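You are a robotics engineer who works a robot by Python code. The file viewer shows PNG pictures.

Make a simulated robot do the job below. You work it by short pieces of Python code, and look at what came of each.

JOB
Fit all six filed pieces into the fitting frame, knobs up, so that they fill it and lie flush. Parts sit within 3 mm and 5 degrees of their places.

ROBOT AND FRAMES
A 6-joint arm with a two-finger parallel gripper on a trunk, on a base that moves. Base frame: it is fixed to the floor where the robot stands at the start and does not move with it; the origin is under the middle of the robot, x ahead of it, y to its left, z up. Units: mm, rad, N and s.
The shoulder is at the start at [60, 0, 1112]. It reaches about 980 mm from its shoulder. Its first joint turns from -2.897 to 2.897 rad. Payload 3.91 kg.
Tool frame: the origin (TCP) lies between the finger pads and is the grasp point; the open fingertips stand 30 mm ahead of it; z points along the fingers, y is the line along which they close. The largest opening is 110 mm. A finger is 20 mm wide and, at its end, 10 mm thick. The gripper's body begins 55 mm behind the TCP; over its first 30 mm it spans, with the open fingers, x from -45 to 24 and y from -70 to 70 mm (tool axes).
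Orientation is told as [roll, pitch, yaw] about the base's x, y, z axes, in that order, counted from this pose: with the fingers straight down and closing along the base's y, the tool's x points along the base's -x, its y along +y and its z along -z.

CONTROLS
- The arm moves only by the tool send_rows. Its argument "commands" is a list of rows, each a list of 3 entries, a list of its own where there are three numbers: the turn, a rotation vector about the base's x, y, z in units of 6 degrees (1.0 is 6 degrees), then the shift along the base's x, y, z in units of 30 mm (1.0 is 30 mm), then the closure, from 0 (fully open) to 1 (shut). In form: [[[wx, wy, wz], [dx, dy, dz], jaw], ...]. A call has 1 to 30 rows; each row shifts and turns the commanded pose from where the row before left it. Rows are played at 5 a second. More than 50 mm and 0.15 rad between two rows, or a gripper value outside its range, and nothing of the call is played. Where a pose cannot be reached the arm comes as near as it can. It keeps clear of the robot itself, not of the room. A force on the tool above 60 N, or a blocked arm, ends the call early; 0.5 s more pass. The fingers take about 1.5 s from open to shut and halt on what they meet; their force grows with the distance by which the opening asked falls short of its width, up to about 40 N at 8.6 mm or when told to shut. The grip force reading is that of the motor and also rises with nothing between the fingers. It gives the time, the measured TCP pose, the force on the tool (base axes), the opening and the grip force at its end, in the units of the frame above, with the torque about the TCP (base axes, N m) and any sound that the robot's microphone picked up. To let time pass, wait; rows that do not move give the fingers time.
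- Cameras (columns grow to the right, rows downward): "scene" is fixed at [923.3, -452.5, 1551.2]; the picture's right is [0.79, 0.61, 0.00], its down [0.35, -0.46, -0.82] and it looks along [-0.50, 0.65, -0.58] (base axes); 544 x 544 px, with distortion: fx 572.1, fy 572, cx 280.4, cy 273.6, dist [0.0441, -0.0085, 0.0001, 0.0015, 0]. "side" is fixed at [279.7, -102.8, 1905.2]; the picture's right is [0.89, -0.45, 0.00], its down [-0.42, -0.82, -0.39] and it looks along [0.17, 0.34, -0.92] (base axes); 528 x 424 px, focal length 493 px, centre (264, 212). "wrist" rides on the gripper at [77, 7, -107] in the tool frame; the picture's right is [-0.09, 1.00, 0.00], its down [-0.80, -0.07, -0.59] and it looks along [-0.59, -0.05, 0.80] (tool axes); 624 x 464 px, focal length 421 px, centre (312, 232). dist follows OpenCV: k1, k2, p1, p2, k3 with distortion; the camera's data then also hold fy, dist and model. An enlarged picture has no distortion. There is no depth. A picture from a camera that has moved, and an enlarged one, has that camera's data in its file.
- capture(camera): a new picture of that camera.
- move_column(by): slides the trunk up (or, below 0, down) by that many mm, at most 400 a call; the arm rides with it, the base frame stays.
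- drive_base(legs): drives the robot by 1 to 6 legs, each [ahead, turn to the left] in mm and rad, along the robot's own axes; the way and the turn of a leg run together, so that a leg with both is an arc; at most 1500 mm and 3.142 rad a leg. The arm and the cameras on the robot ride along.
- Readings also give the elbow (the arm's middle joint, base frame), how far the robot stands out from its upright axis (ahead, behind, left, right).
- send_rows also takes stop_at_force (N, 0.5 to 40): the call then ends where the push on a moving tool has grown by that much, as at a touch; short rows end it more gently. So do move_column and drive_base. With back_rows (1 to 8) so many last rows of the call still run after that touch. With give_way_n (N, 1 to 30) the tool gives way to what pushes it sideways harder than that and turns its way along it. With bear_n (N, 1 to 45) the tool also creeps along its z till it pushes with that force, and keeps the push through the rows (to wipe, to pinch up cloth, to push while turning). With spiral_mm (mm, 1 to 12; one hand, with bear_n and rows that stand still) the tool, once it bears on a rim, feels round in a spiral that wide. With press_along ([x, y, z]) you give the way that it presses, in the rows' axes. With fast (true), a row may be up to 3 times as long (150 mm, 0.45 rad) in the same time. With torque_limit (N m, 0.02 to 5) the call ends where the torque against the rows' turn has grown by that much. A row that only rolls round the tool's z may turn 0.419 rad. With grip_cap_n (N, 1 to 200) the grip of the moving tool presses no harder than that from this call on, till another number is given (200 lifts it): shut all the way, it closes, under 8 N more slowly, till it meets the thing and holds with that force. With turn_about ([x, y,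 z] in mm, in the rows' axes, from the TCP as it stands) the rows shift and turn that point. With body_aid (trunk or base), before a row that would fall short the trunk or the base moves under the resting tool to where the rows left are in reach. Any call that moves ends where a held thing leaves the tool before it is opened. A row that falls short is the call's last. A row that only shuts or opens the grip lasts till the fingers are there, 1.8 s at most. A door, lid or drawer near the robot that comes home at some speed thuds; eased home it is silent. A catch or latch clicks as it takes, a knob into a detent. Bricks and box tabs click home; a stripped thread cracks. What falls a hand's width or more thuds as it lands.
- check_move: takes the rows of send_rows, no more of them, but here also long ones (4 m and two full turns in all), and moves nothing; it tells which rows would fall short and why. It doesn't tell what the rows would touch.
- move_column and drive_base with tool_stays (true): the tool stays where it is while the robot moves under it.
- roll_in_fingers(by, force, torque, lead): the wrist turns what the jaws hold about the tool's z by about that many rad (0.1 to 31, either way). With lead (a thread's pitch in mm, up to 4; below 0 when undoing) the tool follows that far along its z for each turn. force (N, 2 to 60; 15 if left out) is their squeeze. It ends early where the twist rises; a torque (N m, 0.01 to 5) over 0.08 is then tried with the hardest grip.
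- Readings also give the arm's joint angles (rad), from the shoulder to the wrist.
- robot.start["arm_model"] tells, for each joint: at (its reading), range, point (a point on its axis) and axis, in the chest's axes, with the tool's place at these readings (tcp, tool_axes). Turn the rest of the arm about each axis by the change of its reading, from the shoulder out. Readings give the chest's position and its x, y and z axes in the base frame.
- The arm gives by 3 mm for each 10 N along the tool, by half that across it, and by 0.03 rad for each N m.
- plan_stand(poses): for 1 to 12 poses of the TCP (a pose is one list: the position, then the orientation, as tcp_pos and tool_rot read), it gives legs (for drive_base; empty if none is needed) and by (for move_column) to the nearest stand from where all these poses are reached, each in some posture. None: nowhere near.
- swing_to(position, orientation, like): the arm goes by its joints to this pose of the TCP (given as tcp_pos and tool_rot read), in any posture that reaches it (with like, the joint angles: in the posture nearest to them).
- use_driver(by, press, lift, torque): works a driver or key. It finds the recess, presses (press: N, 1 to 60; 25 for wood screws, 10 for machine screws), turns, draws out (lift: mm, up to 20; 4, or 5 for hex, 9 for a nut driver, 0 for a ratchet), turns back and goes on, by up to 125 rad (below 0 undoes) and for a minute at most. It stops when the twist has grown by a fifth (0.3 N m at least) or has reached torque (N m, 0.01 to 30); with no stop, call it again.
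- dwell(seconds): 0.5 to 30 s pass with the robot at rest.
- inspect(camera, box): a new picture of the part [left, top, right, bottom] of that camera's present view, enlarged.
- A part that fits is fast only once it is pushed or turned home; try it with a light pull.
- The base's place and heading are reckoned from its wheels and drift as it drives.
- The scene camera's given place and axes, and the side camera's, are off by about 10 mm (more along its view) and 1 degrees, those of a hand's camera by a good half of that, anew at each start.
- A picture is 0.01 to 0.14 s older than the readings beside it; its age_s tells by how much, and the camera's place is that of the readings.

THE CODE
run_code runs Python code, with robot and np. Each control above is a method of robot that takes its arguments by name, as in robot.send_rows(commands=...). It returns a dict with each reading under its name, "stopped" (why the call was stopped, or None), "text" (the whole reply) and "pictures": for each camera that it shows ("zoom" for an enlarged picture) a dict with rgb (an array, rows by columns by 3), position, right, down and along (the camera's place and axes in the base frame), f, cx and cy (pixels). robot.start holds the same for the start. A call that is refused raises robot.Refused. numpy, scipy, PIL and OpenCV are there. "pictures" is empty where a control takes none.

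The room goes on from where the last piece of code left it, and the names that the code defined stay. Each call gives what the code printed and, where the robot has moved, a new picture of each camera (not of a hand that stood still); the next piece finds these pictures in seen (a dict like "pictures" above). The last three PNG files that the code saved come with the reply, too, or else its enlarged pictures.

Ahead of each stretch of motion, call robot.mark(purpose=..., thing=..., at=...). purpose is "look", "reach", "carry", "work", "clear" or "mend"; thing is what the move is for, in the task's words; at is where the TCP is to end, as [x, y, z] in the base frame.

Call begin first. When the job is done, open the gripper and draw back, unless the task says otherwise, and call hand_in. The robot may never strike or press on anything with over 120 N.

Request:
begin()

```text
The code runs in /workdir/runs/start0.
time_s: 0.0
tcp_pos: [444.4, -214.0, 1171.5]
tool_rot: [-0.001, 0.0, 0.0]
contact_force: [0.0, 1.2, 0.2]
wrist_torque: [-0.01, -0.01, 0.0]
width: 109.9
grip_force: 0.0
joint angles: [0.506, 0.131, 0.0, 1.892, 0.0, 1.119, -0.506]
elbow: [137.4, -43.2, 1505.4]
trunk travel left (down, up): [-537.0, 73.0]
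robot x, y, heading: [1.2, -1.2, -0.006]
stands out: [499.0, 260.0, 263.0, 283.0]
chest position: [-0.5, -0.6, 1111.4]
chest axes: [[1.0, 0.0, -0.0001], [0.0, 1.0, 0.0], [0.0001, 0.0, 1.0]]
at 0 s; pictures: scene, wrist, side
```

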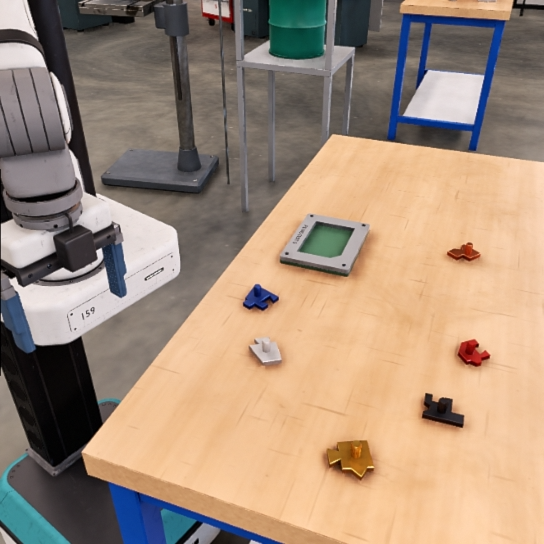

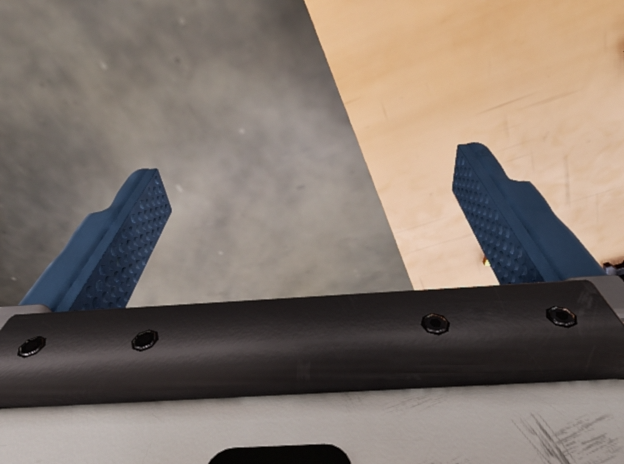

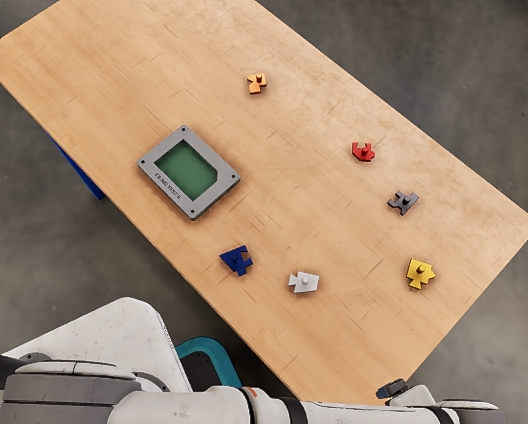

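```python
import pickle, os
from PIL import Image
print(robot.start.keys())
print({k:v for k,v in robot.start.items() if k not in('pictures','text')})
for k,p in robot.start['pictures'].items():
    print(k,{a:b for a,b in p.items() if a!='rgb'})
r=robot.inspect(camera='side',box=[125,110,255,230])
print(r['text'])
print({a:(b if a!='rgb' else b.shape) for a,b in r['pictures']['zoom'].items()})
```

```text
dict_keys(['stopped', 'text', 'time_s', 'tcp_pos', 'tool_rot', 'contact_force', 'wrist_torque', 'width', 'grip_force', 'joint angles', 'elbow', 'trunk travel left (down, up)', 'robot x, y, heading', 'stands out', 'chest position', 'chest axes', 'pictures', 'arm_model'])
{'stopped': None, 'time_s': 0.0, 'tcp_pos': [444.4, -214.0, 1171.5], 'tool_rot': [-0.001, 0.0, 0.0], 'contact_force': [0.0, 1.2, 0.2], 'wrist_torque': [-0.01, -0.01, 0.0], 'width': 109.9, 'grip_force': 0.0, 'joint angles': [0.506, 0.131, 0.0, 1.892, 0.0, 1.119, -0.506], 'elbow': [137.4, -43.2, 1505.4], 'trunk travel left (down, up)': [-537.0, 73.0], 'robot x, y, heading': [1.2, -1.2, -0.006], 'stands out': [499.0, 260.0, 263.0, 283.0], 'chest position': [-0.5, -0.6, 1111.4], 'chest axes': [[1.0, 0.0, -0.0001], [0.0, 1.0, 0.0], [0.0001, 0.0, 1.0]], 'arm_model': {'at': [0.50545, 0.1309, 0.0, 1.89141, -0.00017, 1.11928, -0.50545], 'range': [[-2.86234, 2.86234], [-1.46608, 2.05949], [0.0, 0.0], [0.03491, 2.56563], [-2.86234, 2.86234], [-2.00713, 2.00713], [-3.00197, 3.00197]], 'point': [[59.9, 0.0, -159.8], [59.9, 0.0, 0.2], [73.6, -7.6, 119.1], [138.4, -43.5, 391.8], [246.0, -103.0, 374.2], [444.1, -212.7, 264.4], [444.1, -212.7, 194.4]], 'axis': [[0.0001, 0.0, -1.0], [0.4843, 0.8749, 0.0], [0.0, 0.0, 0.0], [0.4843, 0.8749, 0.0], [0.7873, -0.4357, -0.4363], [0.4842, 0.8749, 0.0], [0.0001, -0.0001, -1.0]],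 'slides': [False, False, False, False, False, False, False], 'tcp': [444.1, -212.7, 59.4], 'tool_axes': [[-1.0, 0.0001, -0.0001], [0.0001, 1.0, -0.0001], [0.0001, -0.0001, -1.0]]}}
scene {'position': array([ 923.3, -452.5, 1551.2]), 'right': array([0.7941, 0.6078, 0.    ]), 'down': array([ 0.3497, -0.4569, -0.8179]), 'along': array([-0.4971,  0.6495, -0.5754]), 'f': 572.1, 'cx': 280.4, 'cy': 273.6, 'fy': 572.0, 'dist': array([ 0.0441, -0.0085,  0.0001,  0.0015,  0.    ]), 'model': 'radial', 'age_s': 0.066}
wrist {'position': array([ 367.8, -205.1, 1277.8]), 'right': array([8.800e-02, 9.961e-01, 6.000e-04]), 'down': array([ 0.8008, -0.0711,  0.5946]), 'along': array([ 0.5923, -0.0518, -0.8041]), 'f': 421.3, 'cx': 312.0, 'cy': 232.0, 'age_s': 0.023}
side {'position': array([ 279.7, -102.8, 1905.2]), 'right': array([ 0.893, -0.45 ,  0.   ]), 'down': array([-0.4153, -0.8241, -0.3851]), 'along': array([ 0.1733,  0.3439, -0.9229]), 'f': 492.6, 'cx': 264.0, 'cy': 212.0, 'age_s': 0.051}
3.53 times; it has an f, cx and cy of its own
{'position': array([ 279.7, -102.8, 1905.2]), 'right': array([ 0.893, -0.45 ,  0.   ]), 'down': array([-0.4153, -0.8241, -0.3851]), 'along': array([ 0.1733,  0.3439, -0.9229]), 'f': 1740.6, 'cx': 525.5, 'cy': 360.4, 'age_s': 0.051, 'rgb': (424, 528, 3)}
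at 0 s; pictures: 002_zoom.png
```

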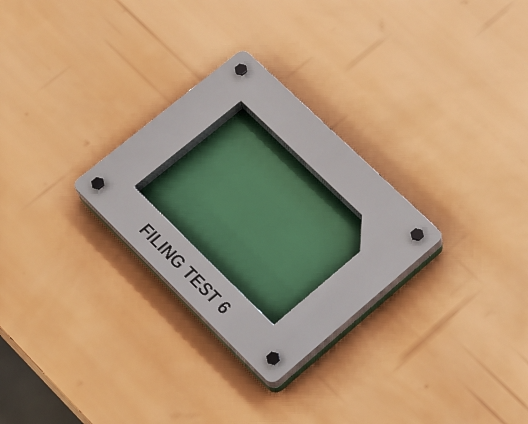

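```python
import cv2
side_c={'orange':(257,83),'red':(363,152),'black':(403,201),'yellow':(421,273),'white':(304,283),'blue':(237,260)}
scene_c={'orange':(464,252),'red':(473,352),'black':(442,410),'yellow':(351,457),'white':(266,351),'blue':(260,298)}
Z={'side':{},'scene':{}}
for n,(u,v) in side_c.items():
    Z['side'][n]=robot.inspect(camera='side',box=[u-44,v-35,u+44,v+35])['pictures']['zoom']
for n,(u,v) in scene_c.items():
    Z['scene'][n]=robot.inspect(camera='scene',box=[u-45,v-45,u+45,v+45])['pictures']['zoom']
Z['side']['frame']=robot.inspect(camera='side',box=[125,120,255,225])['pictures']['zoom']
Z['scene']['frame']=robot.inspect(camera='scene',box=[272,192,378,298])['pictures']['zoom']
names=list(side_c)
def tile(ims,n):
    return np.vstack([np.hstack(ims[i:i+n]) for i in range(0,len(ims),n)])
def ctr(im,h):
    H,W=im.shape[:2]; return cv2.resize(im[H//2-h:H//2+h,W//2-h:W//2+h],None,fx=2,fy=2,interpolation=cv2.INTER_CUBIC)
Image.fromarray(tile([ctr(Z['side'][n]['rgb'],130) for n in names],3)).save('a.png')
Image.fromarray(tile([Z['scene'][n]['rgb'] for n in names],3)).save('b.png')
Image.fromarray(cv2.resize(Z['scene']['frame']['rgb'],None,fx=2,fy=2,interpolation=cv2.INTER_CUBIC)).save('c.png')
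for c in Z:
    for n in Z[c]: print(c,n,[Z[c][n][k] for k in('f','cx','cy')])
```

```text
side orange [2955.7, 306.0, 986.0]
side red [2955.7, -330.0, 572.0]
side black [2955.7, -570.0, 278.0]
side yellow [2955.7, -678.0, -154.0]
side white [2955.7, 24.0, -214.0]
side blue [2955.7, 426.0, -76.0]
side frame [1989.2, 562.8, 371.5]
scene orange [3470.7, -834.2, 402.5]
scene red [3473.9, -888.1, -201.1]
scene black [3477.0, -702.6, -551.5]
scene yellow [3470.7, -153.3, -833.9]
scene white [3458.1, 359.1, -195.3]
scene blue [3458.1, 395.2, 124.4]
scene frame [2935.5, 43.7, 418.5]
at 0 s; pictures: a.png, b.png, c.png
```

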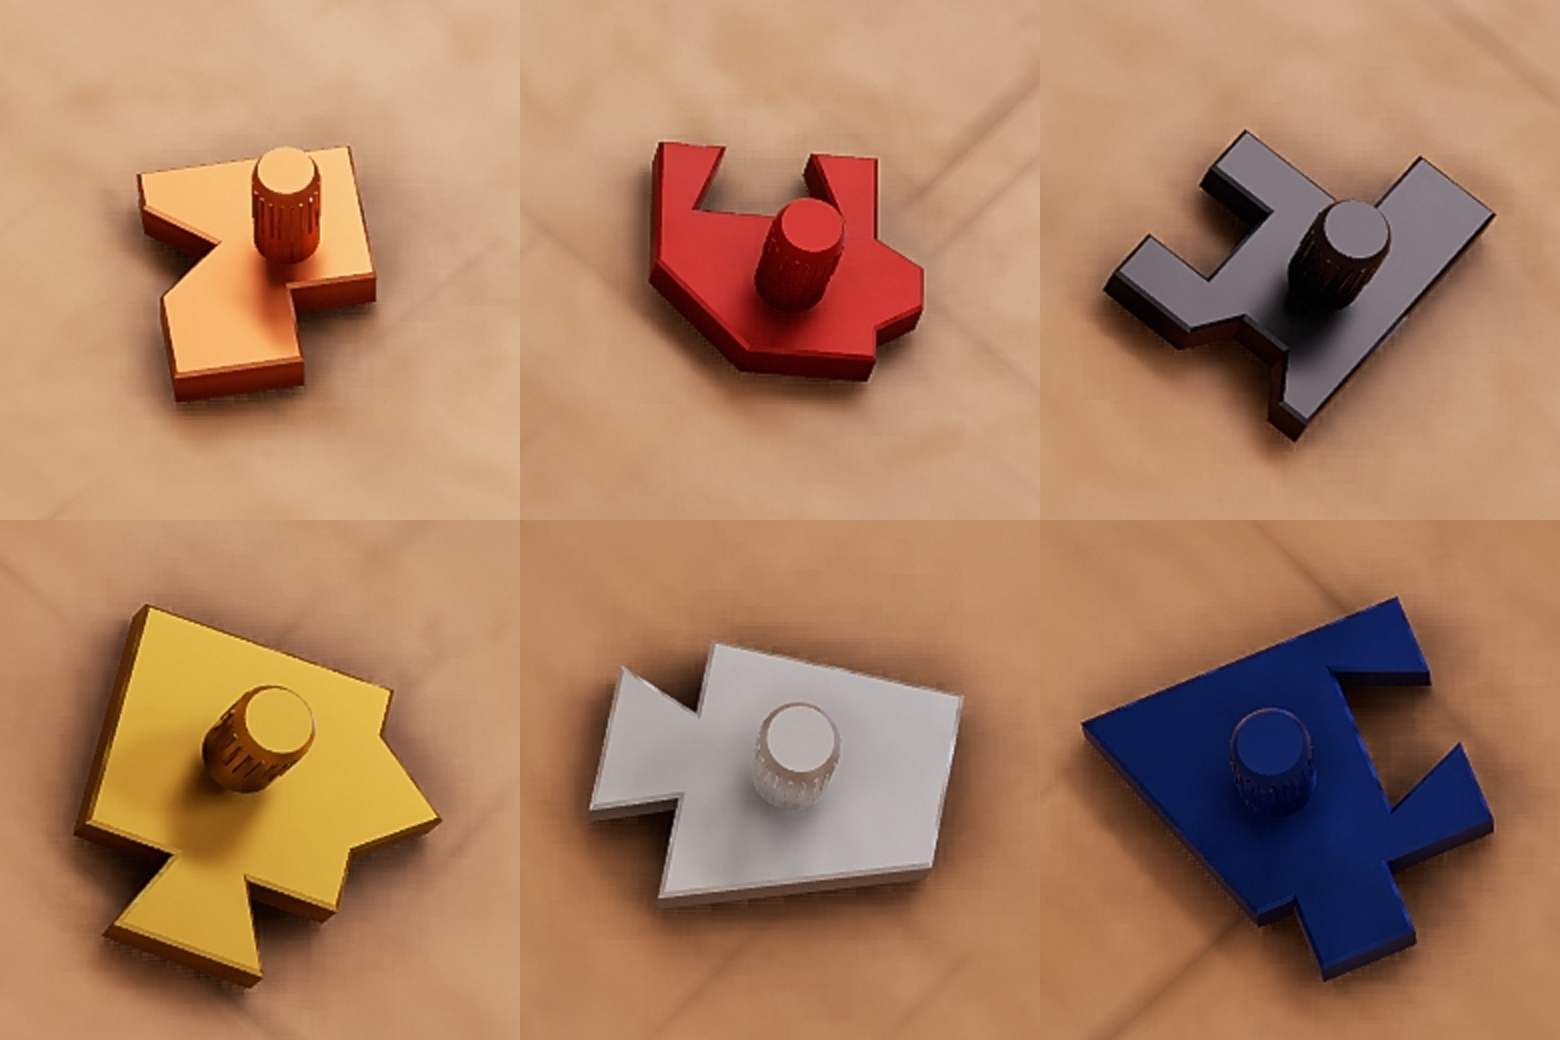

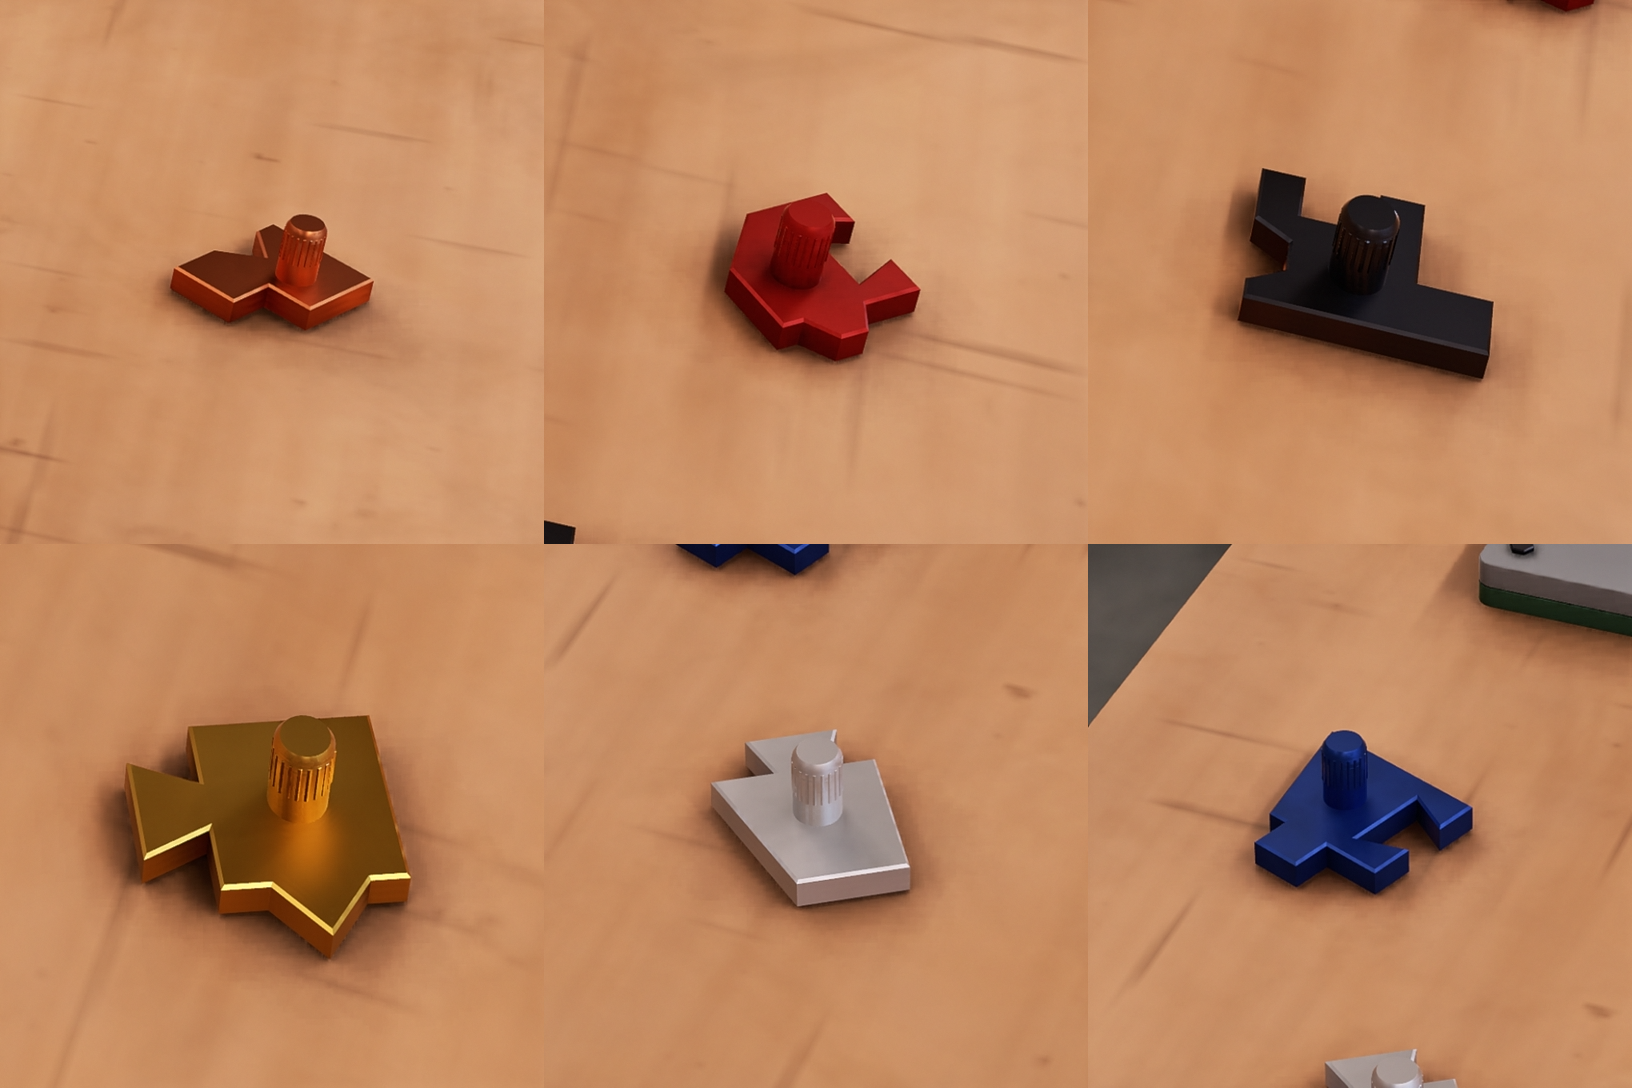

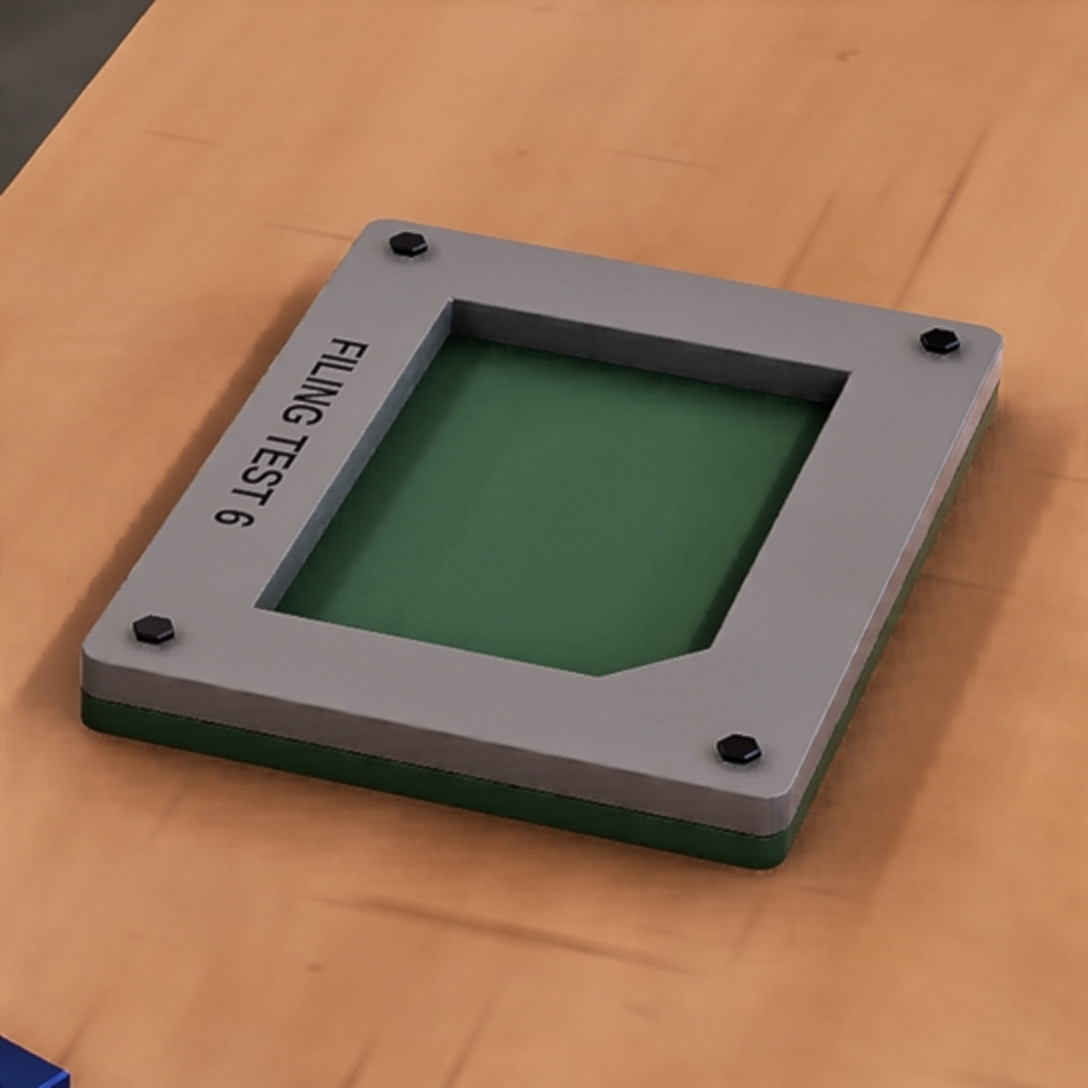

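```python
from scipy.spatial.transform import Rotation as Rot
from scipy.optimize import least_squares
np.set_printoptions(precision=3,suppress=True,linewidth=150)
def camR(c):
    R=np.array([c['right'],c['down'],c['along']],float)
    u,s,vt=np.linalg.svd(R); return u@vt
def ray(c,uv):
    uv=np.atleast_2d(np.array(uv,float))
    d=np.c_[(uv[:,0]-c['cx'])/c['f'],(uv[:,1]-c['cy'])/c['f'],np.ones(len(uv))]@camR(c)
    return d
def proj(c,P):
    q=(np.atleast_2d(P)-c['position'])@camR(c).T
    return np.c_[q[:,0]/q[:,2]*c['f']+c['cx'],q[:,1]/q[:,2]*c['f']+c['cy']]
def onz(c,uv,z):
    d=ray(c,uv); t=(z-c['position'][2])/d[:,2]
    return c['position']+d*t[:,None]
def tri(obs):
    A=np.zeros((3,3));b=np.zeros(3)
    for c,uv in obs:
        d=ray(c,uv)[0];d/=np.linalg.norm(d);M=np.eye(3)-np.outer(d,d);A+=M;b+=M@c['position']
    P=np.linalg.solve(A,b)
    e=[np.linalg.norm(np.cross(P-c['position'],ray(c,uv)[0]/np.linalg.norm(ray(c,uv)[0]))) for c,uv in obs]
    return P,e
def sm(n,p):
    i=names.index(n);p=np.atleast_2d(np.array(p,float));return (p-[520*(i%3),520*(i//3)])/2+[134,82]
def cm(n,p):
    i=names.index(n);p=np.atleast_2d(np.array(p,float));return (p-[544*(i%3),544*(i//3)])
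ks=dict(zip(names,[(287,170),(811,225),(1357,229),(279,719),(801,737),(1273,742)]))
kc=dict(zip(names,[(306,222),(808,213),(1370,212),(304,736),(818,749),(1345,741)]))
for n in names: print(n,*tri([(Z['side'][n],sm(n,ks[n])),(Z['scene'][n],cm(n,kc[n]))]))
Z['side']['frame0']=r['pictures']['zoom']
fs=[(135,186),(274,324),(360,252),(362,215),(241,100)]
fc=np.array([(454,298),(254,607),(598,677),(711,648),(851,373)])/2
for a,b in zip(fs,fc): print(*tri([(Z['side']['frame0'],a),(Z['scene']['frame'],b)]))
# piece corners
for n,a,b in [('orange',(349,147),(373,282)),('yellow',(440,820),(332,932)),('yellow',(147,605),(370,716)),('white',(963,696),(798,882)),('blue',(1463,743),(1408,851)),('black',(1494,214),(1492,302)),('red',(877,159),(919,291))]:
    print(n,*tri([(Z['side'][n],sm(n,a)),(Z['scene'][n],cm(n,b))]))
```

```text
orange [618.715 597.168 912.07 ] [np.float64(1.7506135770455094), np.float64(1.7506135770455742)]
red [742.887 299.237 917.352] [np.float64(1.1033860723614126), np.float64(1.1033860723614566)]
black [760.176 150.912 920.148] [np.float64(0.4890011464315331), np.float64(0.4890011464314666)]
yellow [700.607   4.752 922.241] [np.float64(0.3588699769286276), np.float64(0.3588699769283946)]
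white [474.604  93.26  920.649] [np.float64(1.579198555449012), np.float64(1.5791985554490475)]
blue [365.709 203.232 918.275] [np.float64(1.7150251642972731), np.float64(1.7150251642971657)]
[296.825 498.816 897.916] [np.float64(0.8743939454521487), np.float64(0.8743939454521589)]
[338.454 366.023 900.684] [np.float64(0.9876465254377981), np.float64(0.9876465254376731)]
[408.031 387.717 900.217] [np.float64(0.9037916011741299), np.float64(0.9037916011742503)]
[420.158 411.277 899.891] [np.float64(0.5712939005742679), np.float64(0.5712939005744984)]
[383.749 526.864 897.283] [np.float64(0.26304237997211577), np.float64(0.2630423799719353)]
orange [641.305 613.684 887.752] [np.float64(1.855201198283644), np.float64(1.8552011982840306)]
yellow [724.879 -20.691 900.553] [np.float64(0.5175106601942623), np.float64(0.5175106601942573)]
yellow [701.486  35.506 899.11 ] [np.float64(0.57508153839059), np.float64(0.5750815383905797)]
white [497.406  77.581 904.697] [np.float64(13.297233018286185), np.float64(13.297233018286164)]
blue [397.591 194.394 896.054] [np.float64(1.3819794616352752), np.float64(1.3819794616352057)]
black [791.274 146.701 911.677] [np.float64(2.719877445433583), np.float64(2.7198774454337973)]
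red [772.955 315.449 893.881] [np.float64(1.42940700747714), np.float64(1.429407007477173)]
at 0 s; pictures: none, as the robot has not moved
```

```python
PS={'orange':[(138,174),(350,146),(374,275),(289,286),(302,360),(173,376),(161,298),(219,243),(143,207)],
'red':[(659,142),(725,146),(695,210),(838,219),(812,154),(878,158),(877,240),(923,268),(922,306),(875,330),(874,357),(749,349),(658,260)],
'black':[(1245,130),(1361,220),(1421,156),(1495,214),(1305,423),(1281,403),(1287,350),(1245,315),(1191,331),(1114,273),(1149,235),(1209,280),(1273,211),(1210,167)],
'yellow':[(147,604),(393,690),(382,737),(441,820),(351,850),(335,908),(246,876),(262,977),(114,925),(176,853),(87,822)],
'white':[(714,642),(964,696),(932,866),(660,897),(683,793),(590,809),(622,666),(699,716)],
'blue':[(1082,723),(1397,597),(1431,673),(1333,671),(1392,815),(1462,742),(1494,818),(1386,862),(1416,931),(1324,968),(1295,899),(1257,913)]}
W0={}
for n in names:
    P=onz(Z['side'][n],sm(n,PS[n]),896)[:,:2]
    W0[n]=P
    e=np.roll(P,-1,0)-P
    print(n,'len',np.linalg.norm(e,axis=1).round(1),'ang',np.degrees(np.arctan2(e[:,1],e[:,0])).round(1))
P=onz(Z['side']['frame0'],fs,902)[:,:2];W0['frame']=P
e=np.roll(P,-1,0)-P
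print('len',np.linalg.norm(e,axis=1).round(1),'ang',np.degrees(np.arctan2(e[:,1],e[:,0])).round(1))
try:
    import matplotlib; print(matplotlib.__version__)
except Exception as ex: print(ex)
Image.fromarray(tile([cv2.resize(Z['scene'][n]['rgb'][130:430,110:430],None,fx=2.5,fy=2.5,interpolation=cv2.INTER_CUBIC) for n in names[:4]],2)).save('b.png')
Image.fromarray(tile([cv2.resize(Z['scene'][n]['rgb'][130:430,110:430],None,fx=2.5,fy=2.5,interpolation=cv2.INTER_CUBIC) for n in names[4:]],2)).save('c.png')
```

```text
orange len [44.9 33.2 17.8 18.7 26.8 19.7 18.3 18.4  8.5] ang [ -17.5 -108.1  162.2 -108.3  161.8   71.2   22.6  123.4   71.1]
red len [12.9 16.  27.9 15.1 12.9 18.5 10.5  8.5 10.9  6.  24.1 25.5 26.6] ang [ -30.8 -142.4  -30.9   78.3  -30.8 -122.1  -63.2 -123.  -177.8 -123.4  149.1  102.8   58.9]
black len [27.1 18.4 17.3 58.4  5.7 10.9 10.  10.9 17.7 10.7 13.8 19.5 14.2 10.7] ang [ -70.    19.2  -70.6 -160.3  108.3   51.3  108.2  170.6  111.5   20.   -68.6   19.7  113.4   19.4]
yellow len [44.6  9.1 17.2 17.3 11.2 15.9 18.  26.3 17.8 16.  42.6] ang [ -47.6 -136.4  -87.6  171.4 -138.4  132.2 -114.9  132.8   19.5  132.8   42.5]
white len [44.7 31.1 47.6 18.9 16.5 26.4 16.1 13.7] ang [ -39.4 -129.5  159.8   49.7  163.2   49.9  -60.9   50.7]
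blue len [60.7 15.7 17.6 28.9 18.3 15.2 20.7 13.7 17.4 13.6  7.1 47.5] ang [ -3.7 -93.  152.  -94.5  21.  -94.3 176.3 -93.2 175.9  86.4 174.2 105.8]
len [137.5  72.7  26.6 120.   91.8] ang [ -72.4   17.2   62.6  107.5 -161.8]
No module named 'matplotlib'
at 0 s; pictures: b.png, c.png
```

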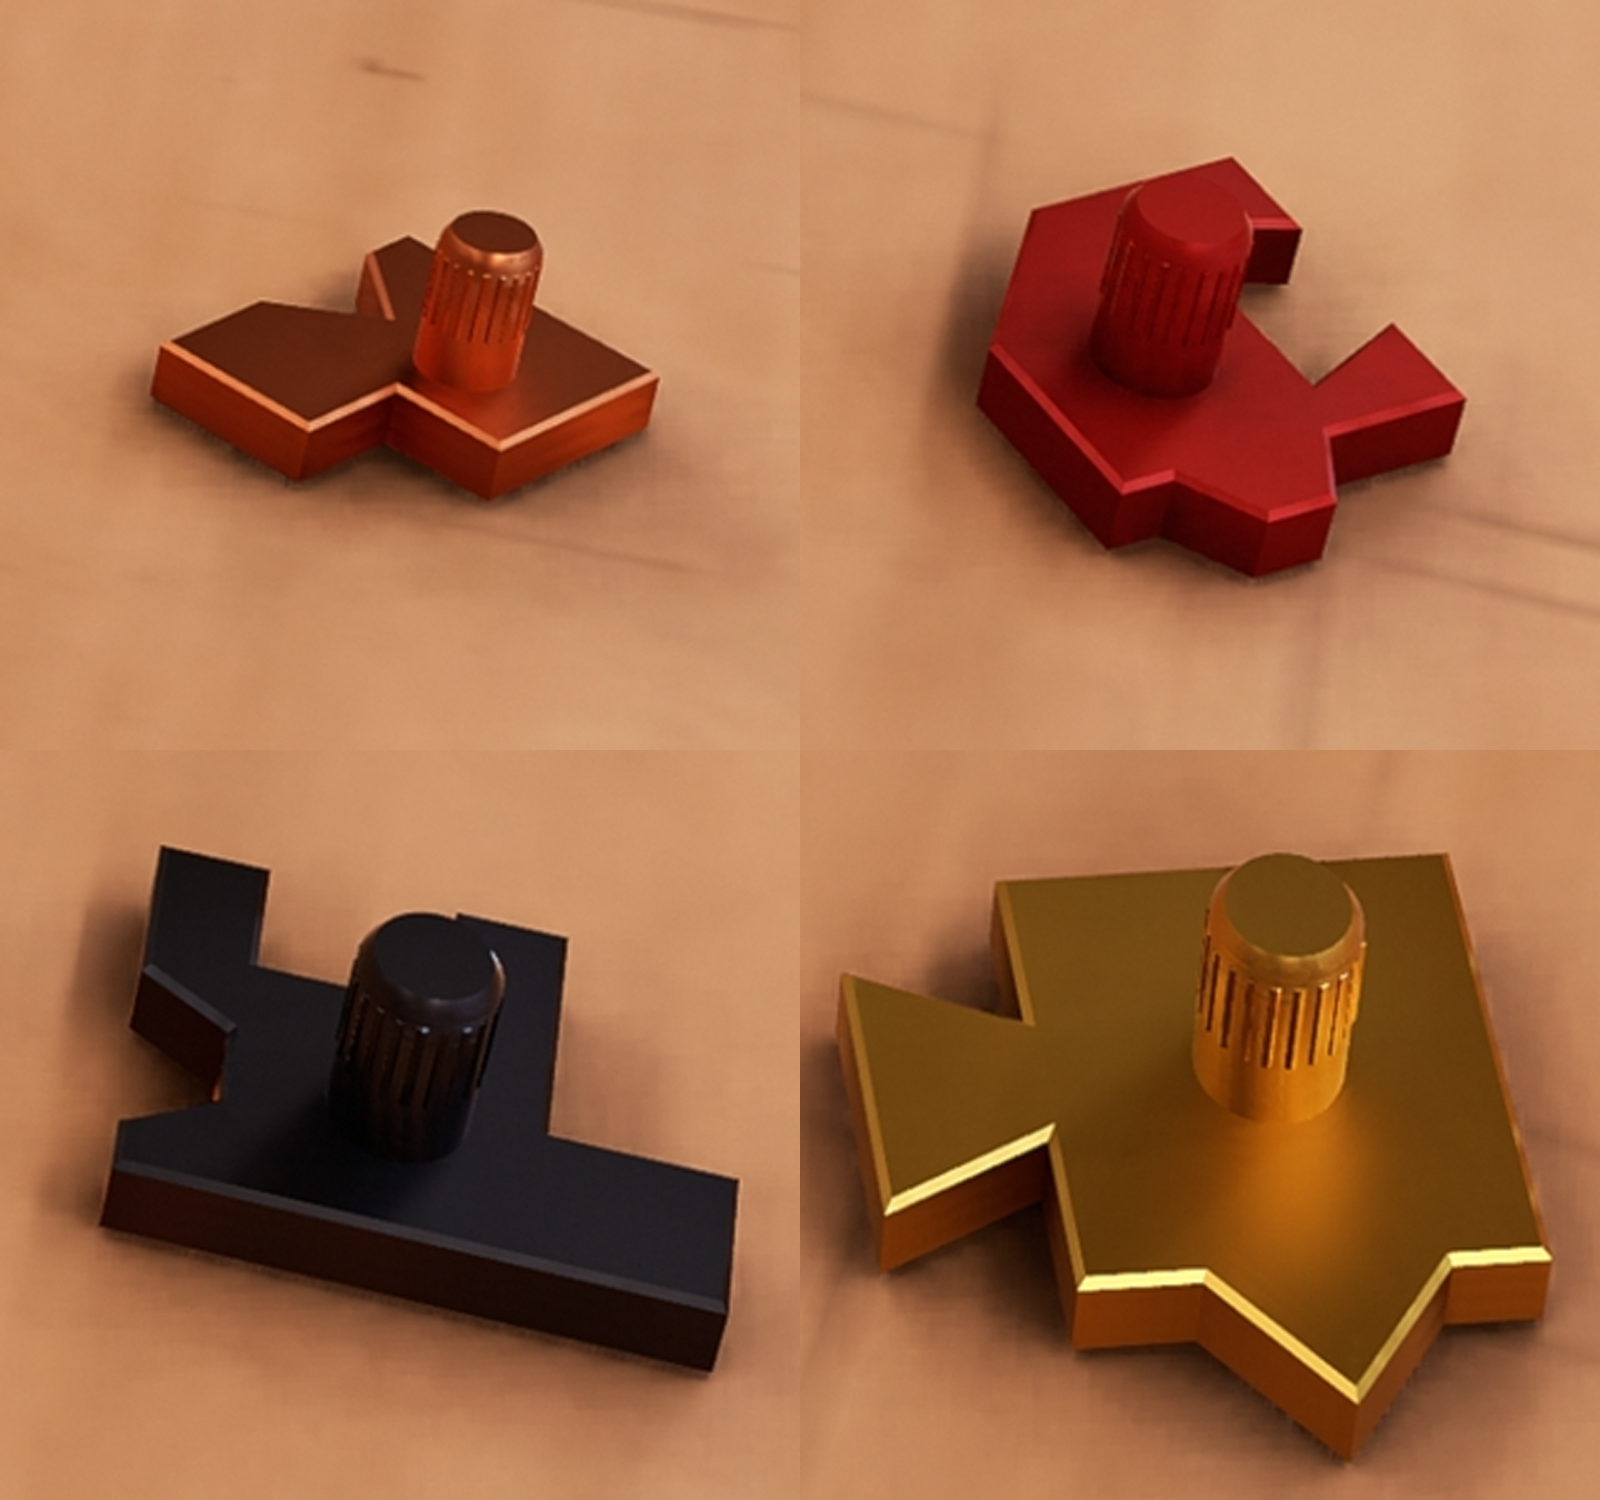

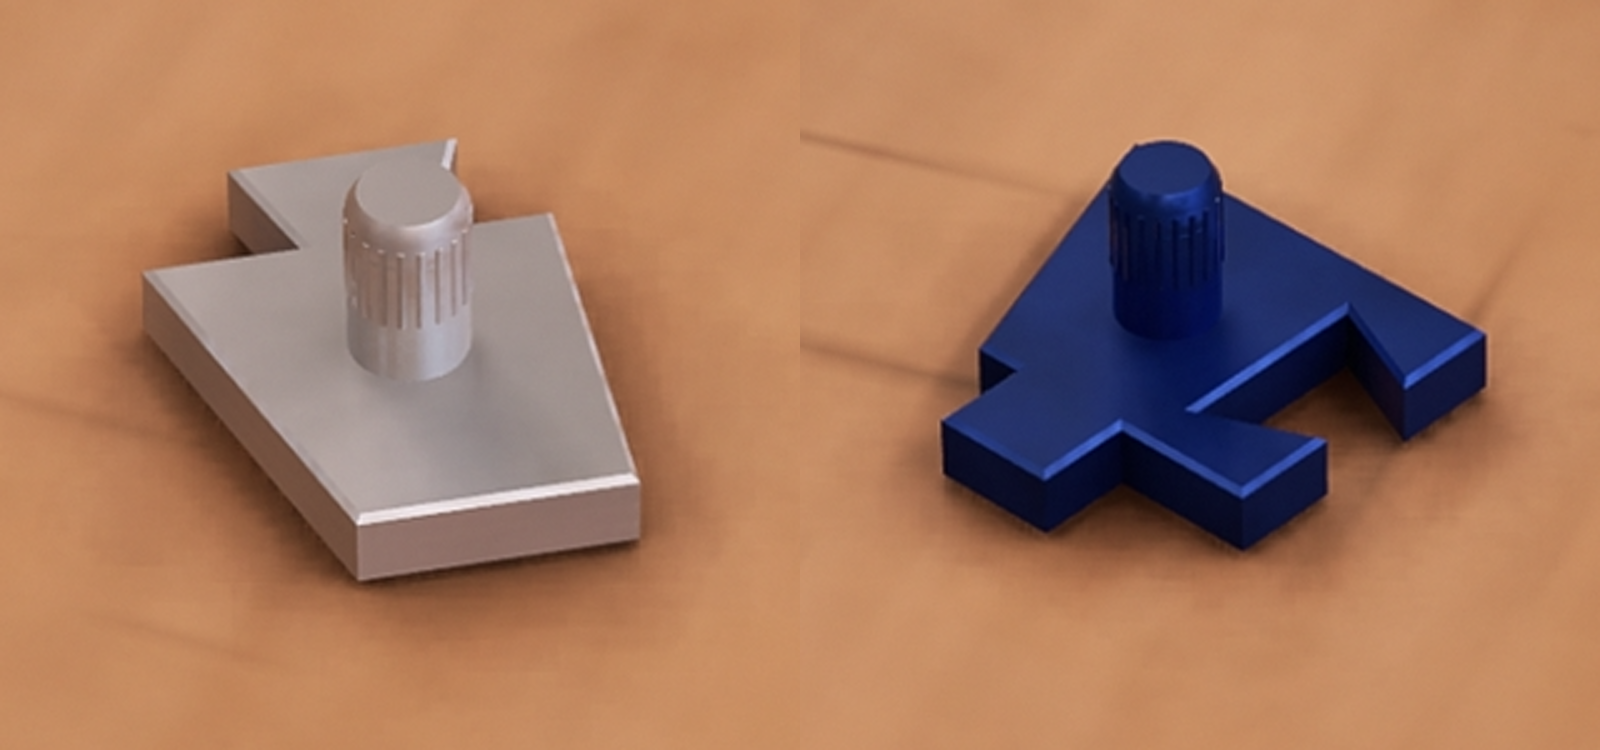

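```python
S0=robot.start['pictures']['side'];C0=robot.start['pictures']['scene']
print('table side',onz(S0,[(0,82),(302,401),(527,240),(410,372),(257,0),(0,38)],888))
print('table scene',onz(C0,[(83,452),(332,134),(543,162),(290,520)],888))
print('base side',onz(S0,[(178,343),(203,337),(222,348),(240,385)],300))
print('base scene',onz(C0,[(105,398),(120,400),(0,480),(220,525),(200,535)],300))
print('shelf',tri([(S0,(127,297)),(C0,(177,232))]))
K={'orange':(619,597),'red':(743,299),'black':(760,151),'yellow':(701,5),'white':(475,93),'blue':(366,203),'frame':(360,450)}
for n,k in K.items():
    print(n,robot.plan_stand(poses=[[k[0],k[1],930,0,0,0],[k[0],k[1],990,0,0,0]])['text'])
print(robot.plan_stand(poses=[[k[0],k[1],930,0,0,0] for k in K.values()])['text'])
a=robot.inspect(camera='side',box=[0,212,264,424])['pictures']['zoom']
b=robot.inspect(camera='scene',box=[0,272,272,544])['pictures']['zoom']
c=robot.inspect(camera='scene',box=[0,190,180,370])['pictures']['zoom']
```

```text
table side [[  37.313  891.286  888.   ]
 [ 358.41  -109.466  888.   ]
 [ 954.211  -41.652  888.   ]
 [ 573.888 -158.285  888.   ]
 [ 735.609  844.335  888.   ]
 [  74.673 1029.91   888.   ]]
table scene [[ 394.567 -215.072  888.   ]
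 [  21.836  987.19   888.   ]
 [ 603.016 1170.45   888.   ]
 [ 685.113 -121.557  888.   ]]
base side [[134.017 215.492 300.   ]
 [212.586 196.821 300.   ]
 [252.404 138.542 300.   ]
 [255.33   13.09  300.   ]]
base scene [[-180.557  151.808  300.   ]
 [-139.905  173.25   300.   ]
 [-169.339 -184.056  300.   ]
 [ 351.409   62.202  300.   ]
 [ 331.484   15.909  300.   ]]
shelf (array([139.047, 217.58 , 944.581]), [np.float64(3.447904706754989), np.float64(3.447904706754934)])
orange legs: [[0.0, -1.571], [-300.0, 0.0], [0.0, 1.833]]
by: 0.0
red legs: [[0.0, 0.785], [106.1, 0.0], [0.0, -0.524]]
by: 0.0
black legs: [[0.0, 0.785], [106.1, 0.0], [0.0, -0.524]]
by: 0.0
yellow legs: [[0.0, -0.785], [106.1, 0.0], [0.0, 0.785]]
by: 0.0
white legs: []
by: 0.0
blue legs: []
by: 0.0
frame legs: []
by: 0.0
legs: [[0.0, -1.571], [-150.0, 0.0], [0.0, 1.571]]
by: 0.0
at 0 s; pictures: scene, wrist, side, 025_zoom.png, 026_zoom.png, 027_zoom.png
```

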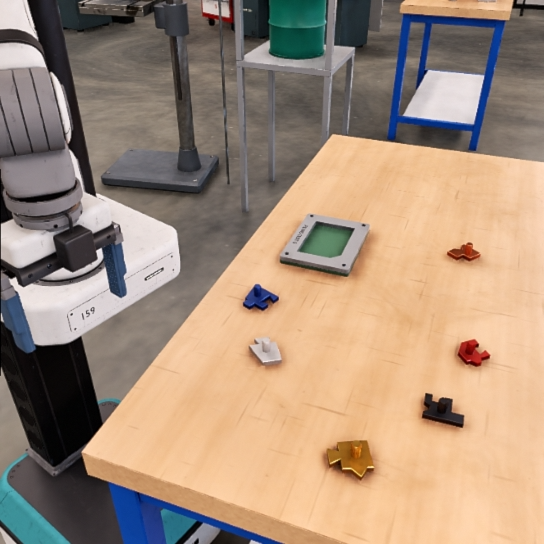

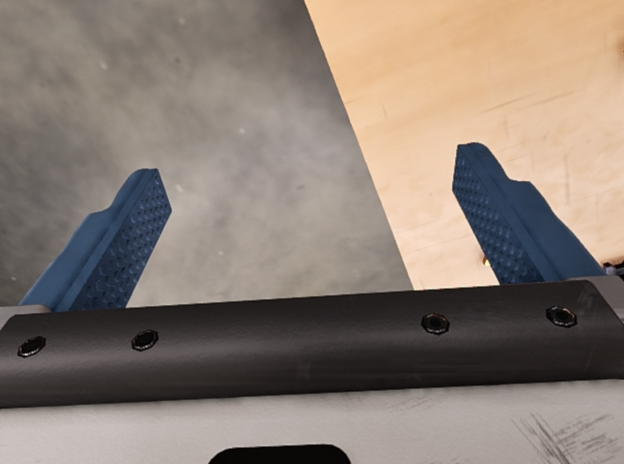

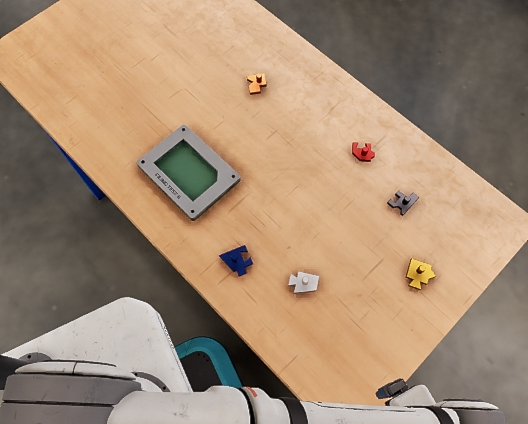

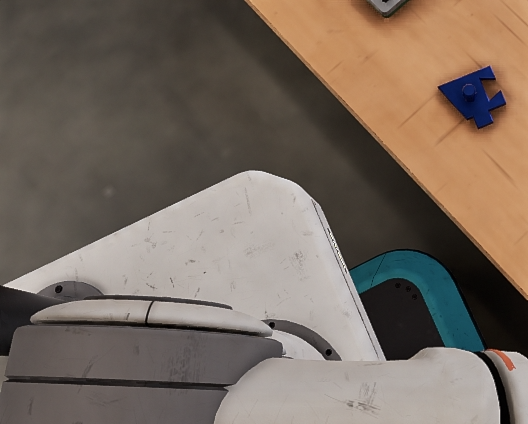

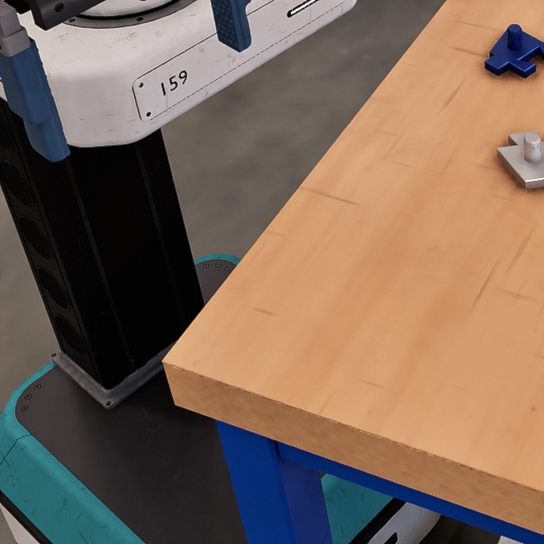

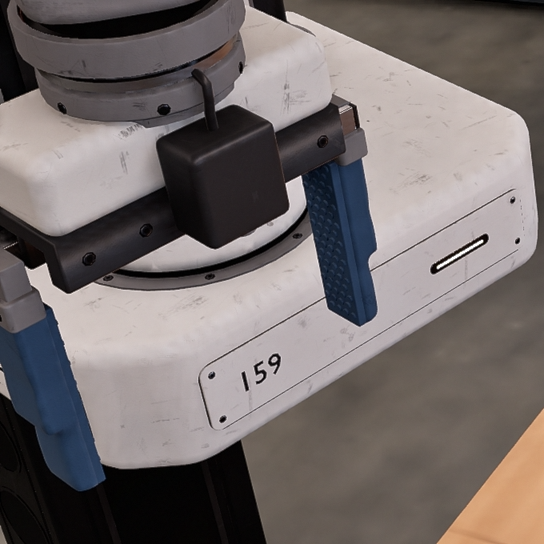

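```python
from scipy.ndimage import map_coordinates
def R2(a): return np.array([[np.cos(a),-np.sin(a)],[np.sin(a),np.cos(a)]])
def T4(R,t):
    T=np.eye(4);T[:3,:3]=R;T[:3,3]=t;return T
def Tp(x,y,z,a): return T4(Rot.from_euler('z',a).as_matrix(),[x,y,z])
def T6(v): return T4(Rot.from_rotvec(v[3:6]).as_matrix(),v[:3])
def ap(T,P): return np.atleast_2d(P)@T[:3,:3].T+T[:3,3]
inv=np.linalg.inv
def camT(c): return T4(camR(c).T,c['position'])
def pix(c,q): return np.c_[q[:,0]/q[:,2]*c['f']+c['cx']-.5,q[:,1]/q[:,2]*c['f']+c['cy']-.5]
# polygons clockwise => outward normal is to the left of the heading
def normals(V):
    e=np.roll(V,-1,0)-V;e=e/np.linalg.norm(e,axis=1)[:,None];return np.c_[-e[:,1],e[:,0]]
def sdist(V,P):
    A=V;B=np.roll(V,-1,0);E=B-A
    D=P[:,None,:]-A[None];t=np.clip((D*E).sum(2)/(E*E).sum(1),0,1)
    d=np.linalg.norm(D-t[...,None]*E,axis=2).min(1)
    cr=((A[:,1]>P[:,1:2])!=(B[:,1]>P[:,1:2]))&(P[:,0:1]<A[:,0]+(P[:,1:2]-A[:,1])*E[:,0]/(E[:,1]+1e-12))
    return np.where(cr.sum(1)%2==1,-d,d)
# point-based first adjustment
def b2(n,p):
    i=names.index(n)%4;return (np.array(p,float)-[800*(i%2),750*(i//2)])/2.5+[110,130]
PC={'orange':{1:(659,379),2:(501,452),3:(394,394),4:(309,433),5:(160,348),8:(367,256)},
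'red':{5:(1466,400),7:(1336,502),8:(1269,522),9:(1172,482),10:(1122,494),11:(990,349),1:(1301,229),6:(1335,440)},
'black':{3:(727,1313),4:(112,1169),8:(143,974),2:(740,1183)},
'yellow':{1:(1552,1259),2:(1452,1265),3:(1358,1403),4:(1203,1284),5:(1078,1291),6:(1050,1141),7:(886,1217),8:(841,975),10:(994,884),0:(1450,856)},
'white':{1:(641,483),2:(358,526),3:(142,274),5:(227,175),0:(554,215)},
'blue':{1:(1487,336),2:(1406,390),3:(1347,316),5:(1327,441),6:(1243,499),7:(1121,432),8:(1046,480),9:(942,422),11:(979,351)}}
th0=dict(orange=-108.2,red=148.7,black=-160.3,yellow=-137.5,white=50.2,blue=176.1)
Ts0,Tc0=camT(S0),camT(C0)
def onzT(T,c,uv,z):
    uv=np.atleast_2d(np.array(uv,float))
    d=np.c_[(uv[:,0]-c['cx'])/c['f'],(uv[:,1]-c['cy'])/c['f'],np.ones(len(uv))]@T[:3,:3].T
    return T[:3,3]+d*((z-T[2,3])/d[:,2])[:,None]
def res(x):
    Ts=Ts0@T6(x[:6]);Tc=Tc0@T6(x[6:12]);zp,zk,zf=x[12:15];o=[]
    for n in names:
        for i,p in PC[n].items():
            o+=list((onzT(Ts,Z['side'][n],sm(n,PS[n][i]),zp)-onzT(Tc,Z['scene'][n],b2(n,p),zp))[0,:2]/.3)
        o+=list((onzT(Ts,Z['side'][n],sm(n,ks[n]),zk)-onzT(Tc,Z['scene'][n],cm(n,kc[n]),zk))[0,:2]/.3)
    o+=list((onzT(Ts,Z['side']['frame0'],fs,zf)-onzT(Tc,Z['scene']['frame'],fc,zf))[:,:2].ravel()/.4)
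    return np.r_[o,x[:3]/7,x[3:6]/.012,x[6:9]/7,x[9:12]/.012]
s=least_squares(res,np.r_[np.zeros(12),896,918,902],loss='soft_l1',x_scale='jac')
print(s.x,np.std(s.fun))
x0=s.x;Ts=Ts0@T6(x0[:6]);Tc=Tc0@T6(x0[6:12]);zp,zk,zf=x0[12:15]
V={};pose={}
for n in names:
    k=onzT(Ts,Z['side'][n],sm(n,ks[n]),zk)[0,:2];a=np.radians(th0[n])
    V[n]=(onzT(Ts,Z['side'][n],sm(n,PS[n]),zp)[:,:2]-k)@R2(a);pose[n]=np.r_[k,a]
    print(n,pose[n],V[n].round(1).tolist())
P=onzT(Ts,Z['side']['frame0'],fs,zf)[:,:2];a=np.arctan2(*(P[1]-P[0])[::-1]);k=(P[1]+P[4])/2
V['frame']=(P-k)@R2(a);pose['frame']=np.r_[k,a];print(pose['frame'],V['frame'])
print((onzT(Ts,Z['side']['frame0'],[(160,113),(340,139),(360,312),(170,286),(97,183),(273,358),(417,234),(241,69)],zf)[:,:2]-k)@R2(a))
```

```text
[  2.861  -2.897   4.829  -0.005   0.     -0.002  -6.478  -2.707  -1.009   0.007  -0.003  -0.012 914.339 936.976 922.906] 0.9165826002035496
orange [610.992 574.74   -1.888] [[-20.9, -27.8], [-21.5, 15.9], [10.8, 16.0], [10.9, -1.4], [29.1, -1.3], [29.1, -27.5], [10.1, -27.3], [-1.6, -13.9], [-12.6, -27.9]]
red [734.288 288.551   2.595] [[24.8, -29.1], [12.2, -29.3], [17.8, -14.7], [-9.4, -15.0], [-4.4, -28.9], [-17.0, -29.0], [-16.8, -11.0], [-25.5, -5.7], [-25.3, 2.6], [-16.4, 8.5], [-16.2, 14.3], [7.3, 14.5], [24.7, -3.3]]
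black [752.575 144.479  -2.798] [[-14.0, -28.8], [-14.2, -2.3], [-32.1, -2.1], [-32.1, 14.7], [24.8, 14.9], [24.7, 9.3], [15.7, 3.8], [15.5, -6.0], [24.7, -11.1], [25.3, -28.4], [14.9, -28.4], [14.5, -15.0], [-4.5, -15.0], [-3.6, -28.8]]
yellow [695.203   1.141  -2.4  ] [[-20.7, -21.7], [-20.8, 21.9], [-11.9, 22.1], [-1.1, 35.1], [9.5, 21.9], [20.4, 21.7], [20.4, 6.2], [36.6, 13.0], [36.8, -12.7], [20.7, -6.0], [20.9, -21.6]]
white [472.384  86.12    0.876] [[19.2, 17.3], [19.6, -26.4], [-10.7, -26.6], [-26.5, 17.2], [-8.0, 17.1], [-14.3, 31.9], [11.4, 31.8], [5.8, 17.1]]
blue [365.299 192.55    3.074] [[28.0, -23.0], [-31.3, -23.3], [-31.5, -8.0], [-15.8, -15.0], [-15.6, 13.3], [-31.8, 5.7], [-31.7, 20.6], [-11.5, 20.7], [-11.7, 34.0], [5.3, 34.0], [5.4, 20.7], [12.3, 20.5]]
[360.564 427.574  -1.261] [[-66.416 -44.606]
 [ 67.072 -44.606]
 [ 67.684  26.112]
 [ 49.433  44.429]
 [-67.072  44.606]]
[[-96.295   0.876]
 [ -0.82   71.135]
 [ 97.988  -1.476]
 [  2.764 -73.683]
 [-84.931 -60.473]
 [ 83.636 -59.935]
 [ 83.395  60.089]
 [-84.753  59.883]]
at 0 s; pictures: none, as the robot has not moved
```

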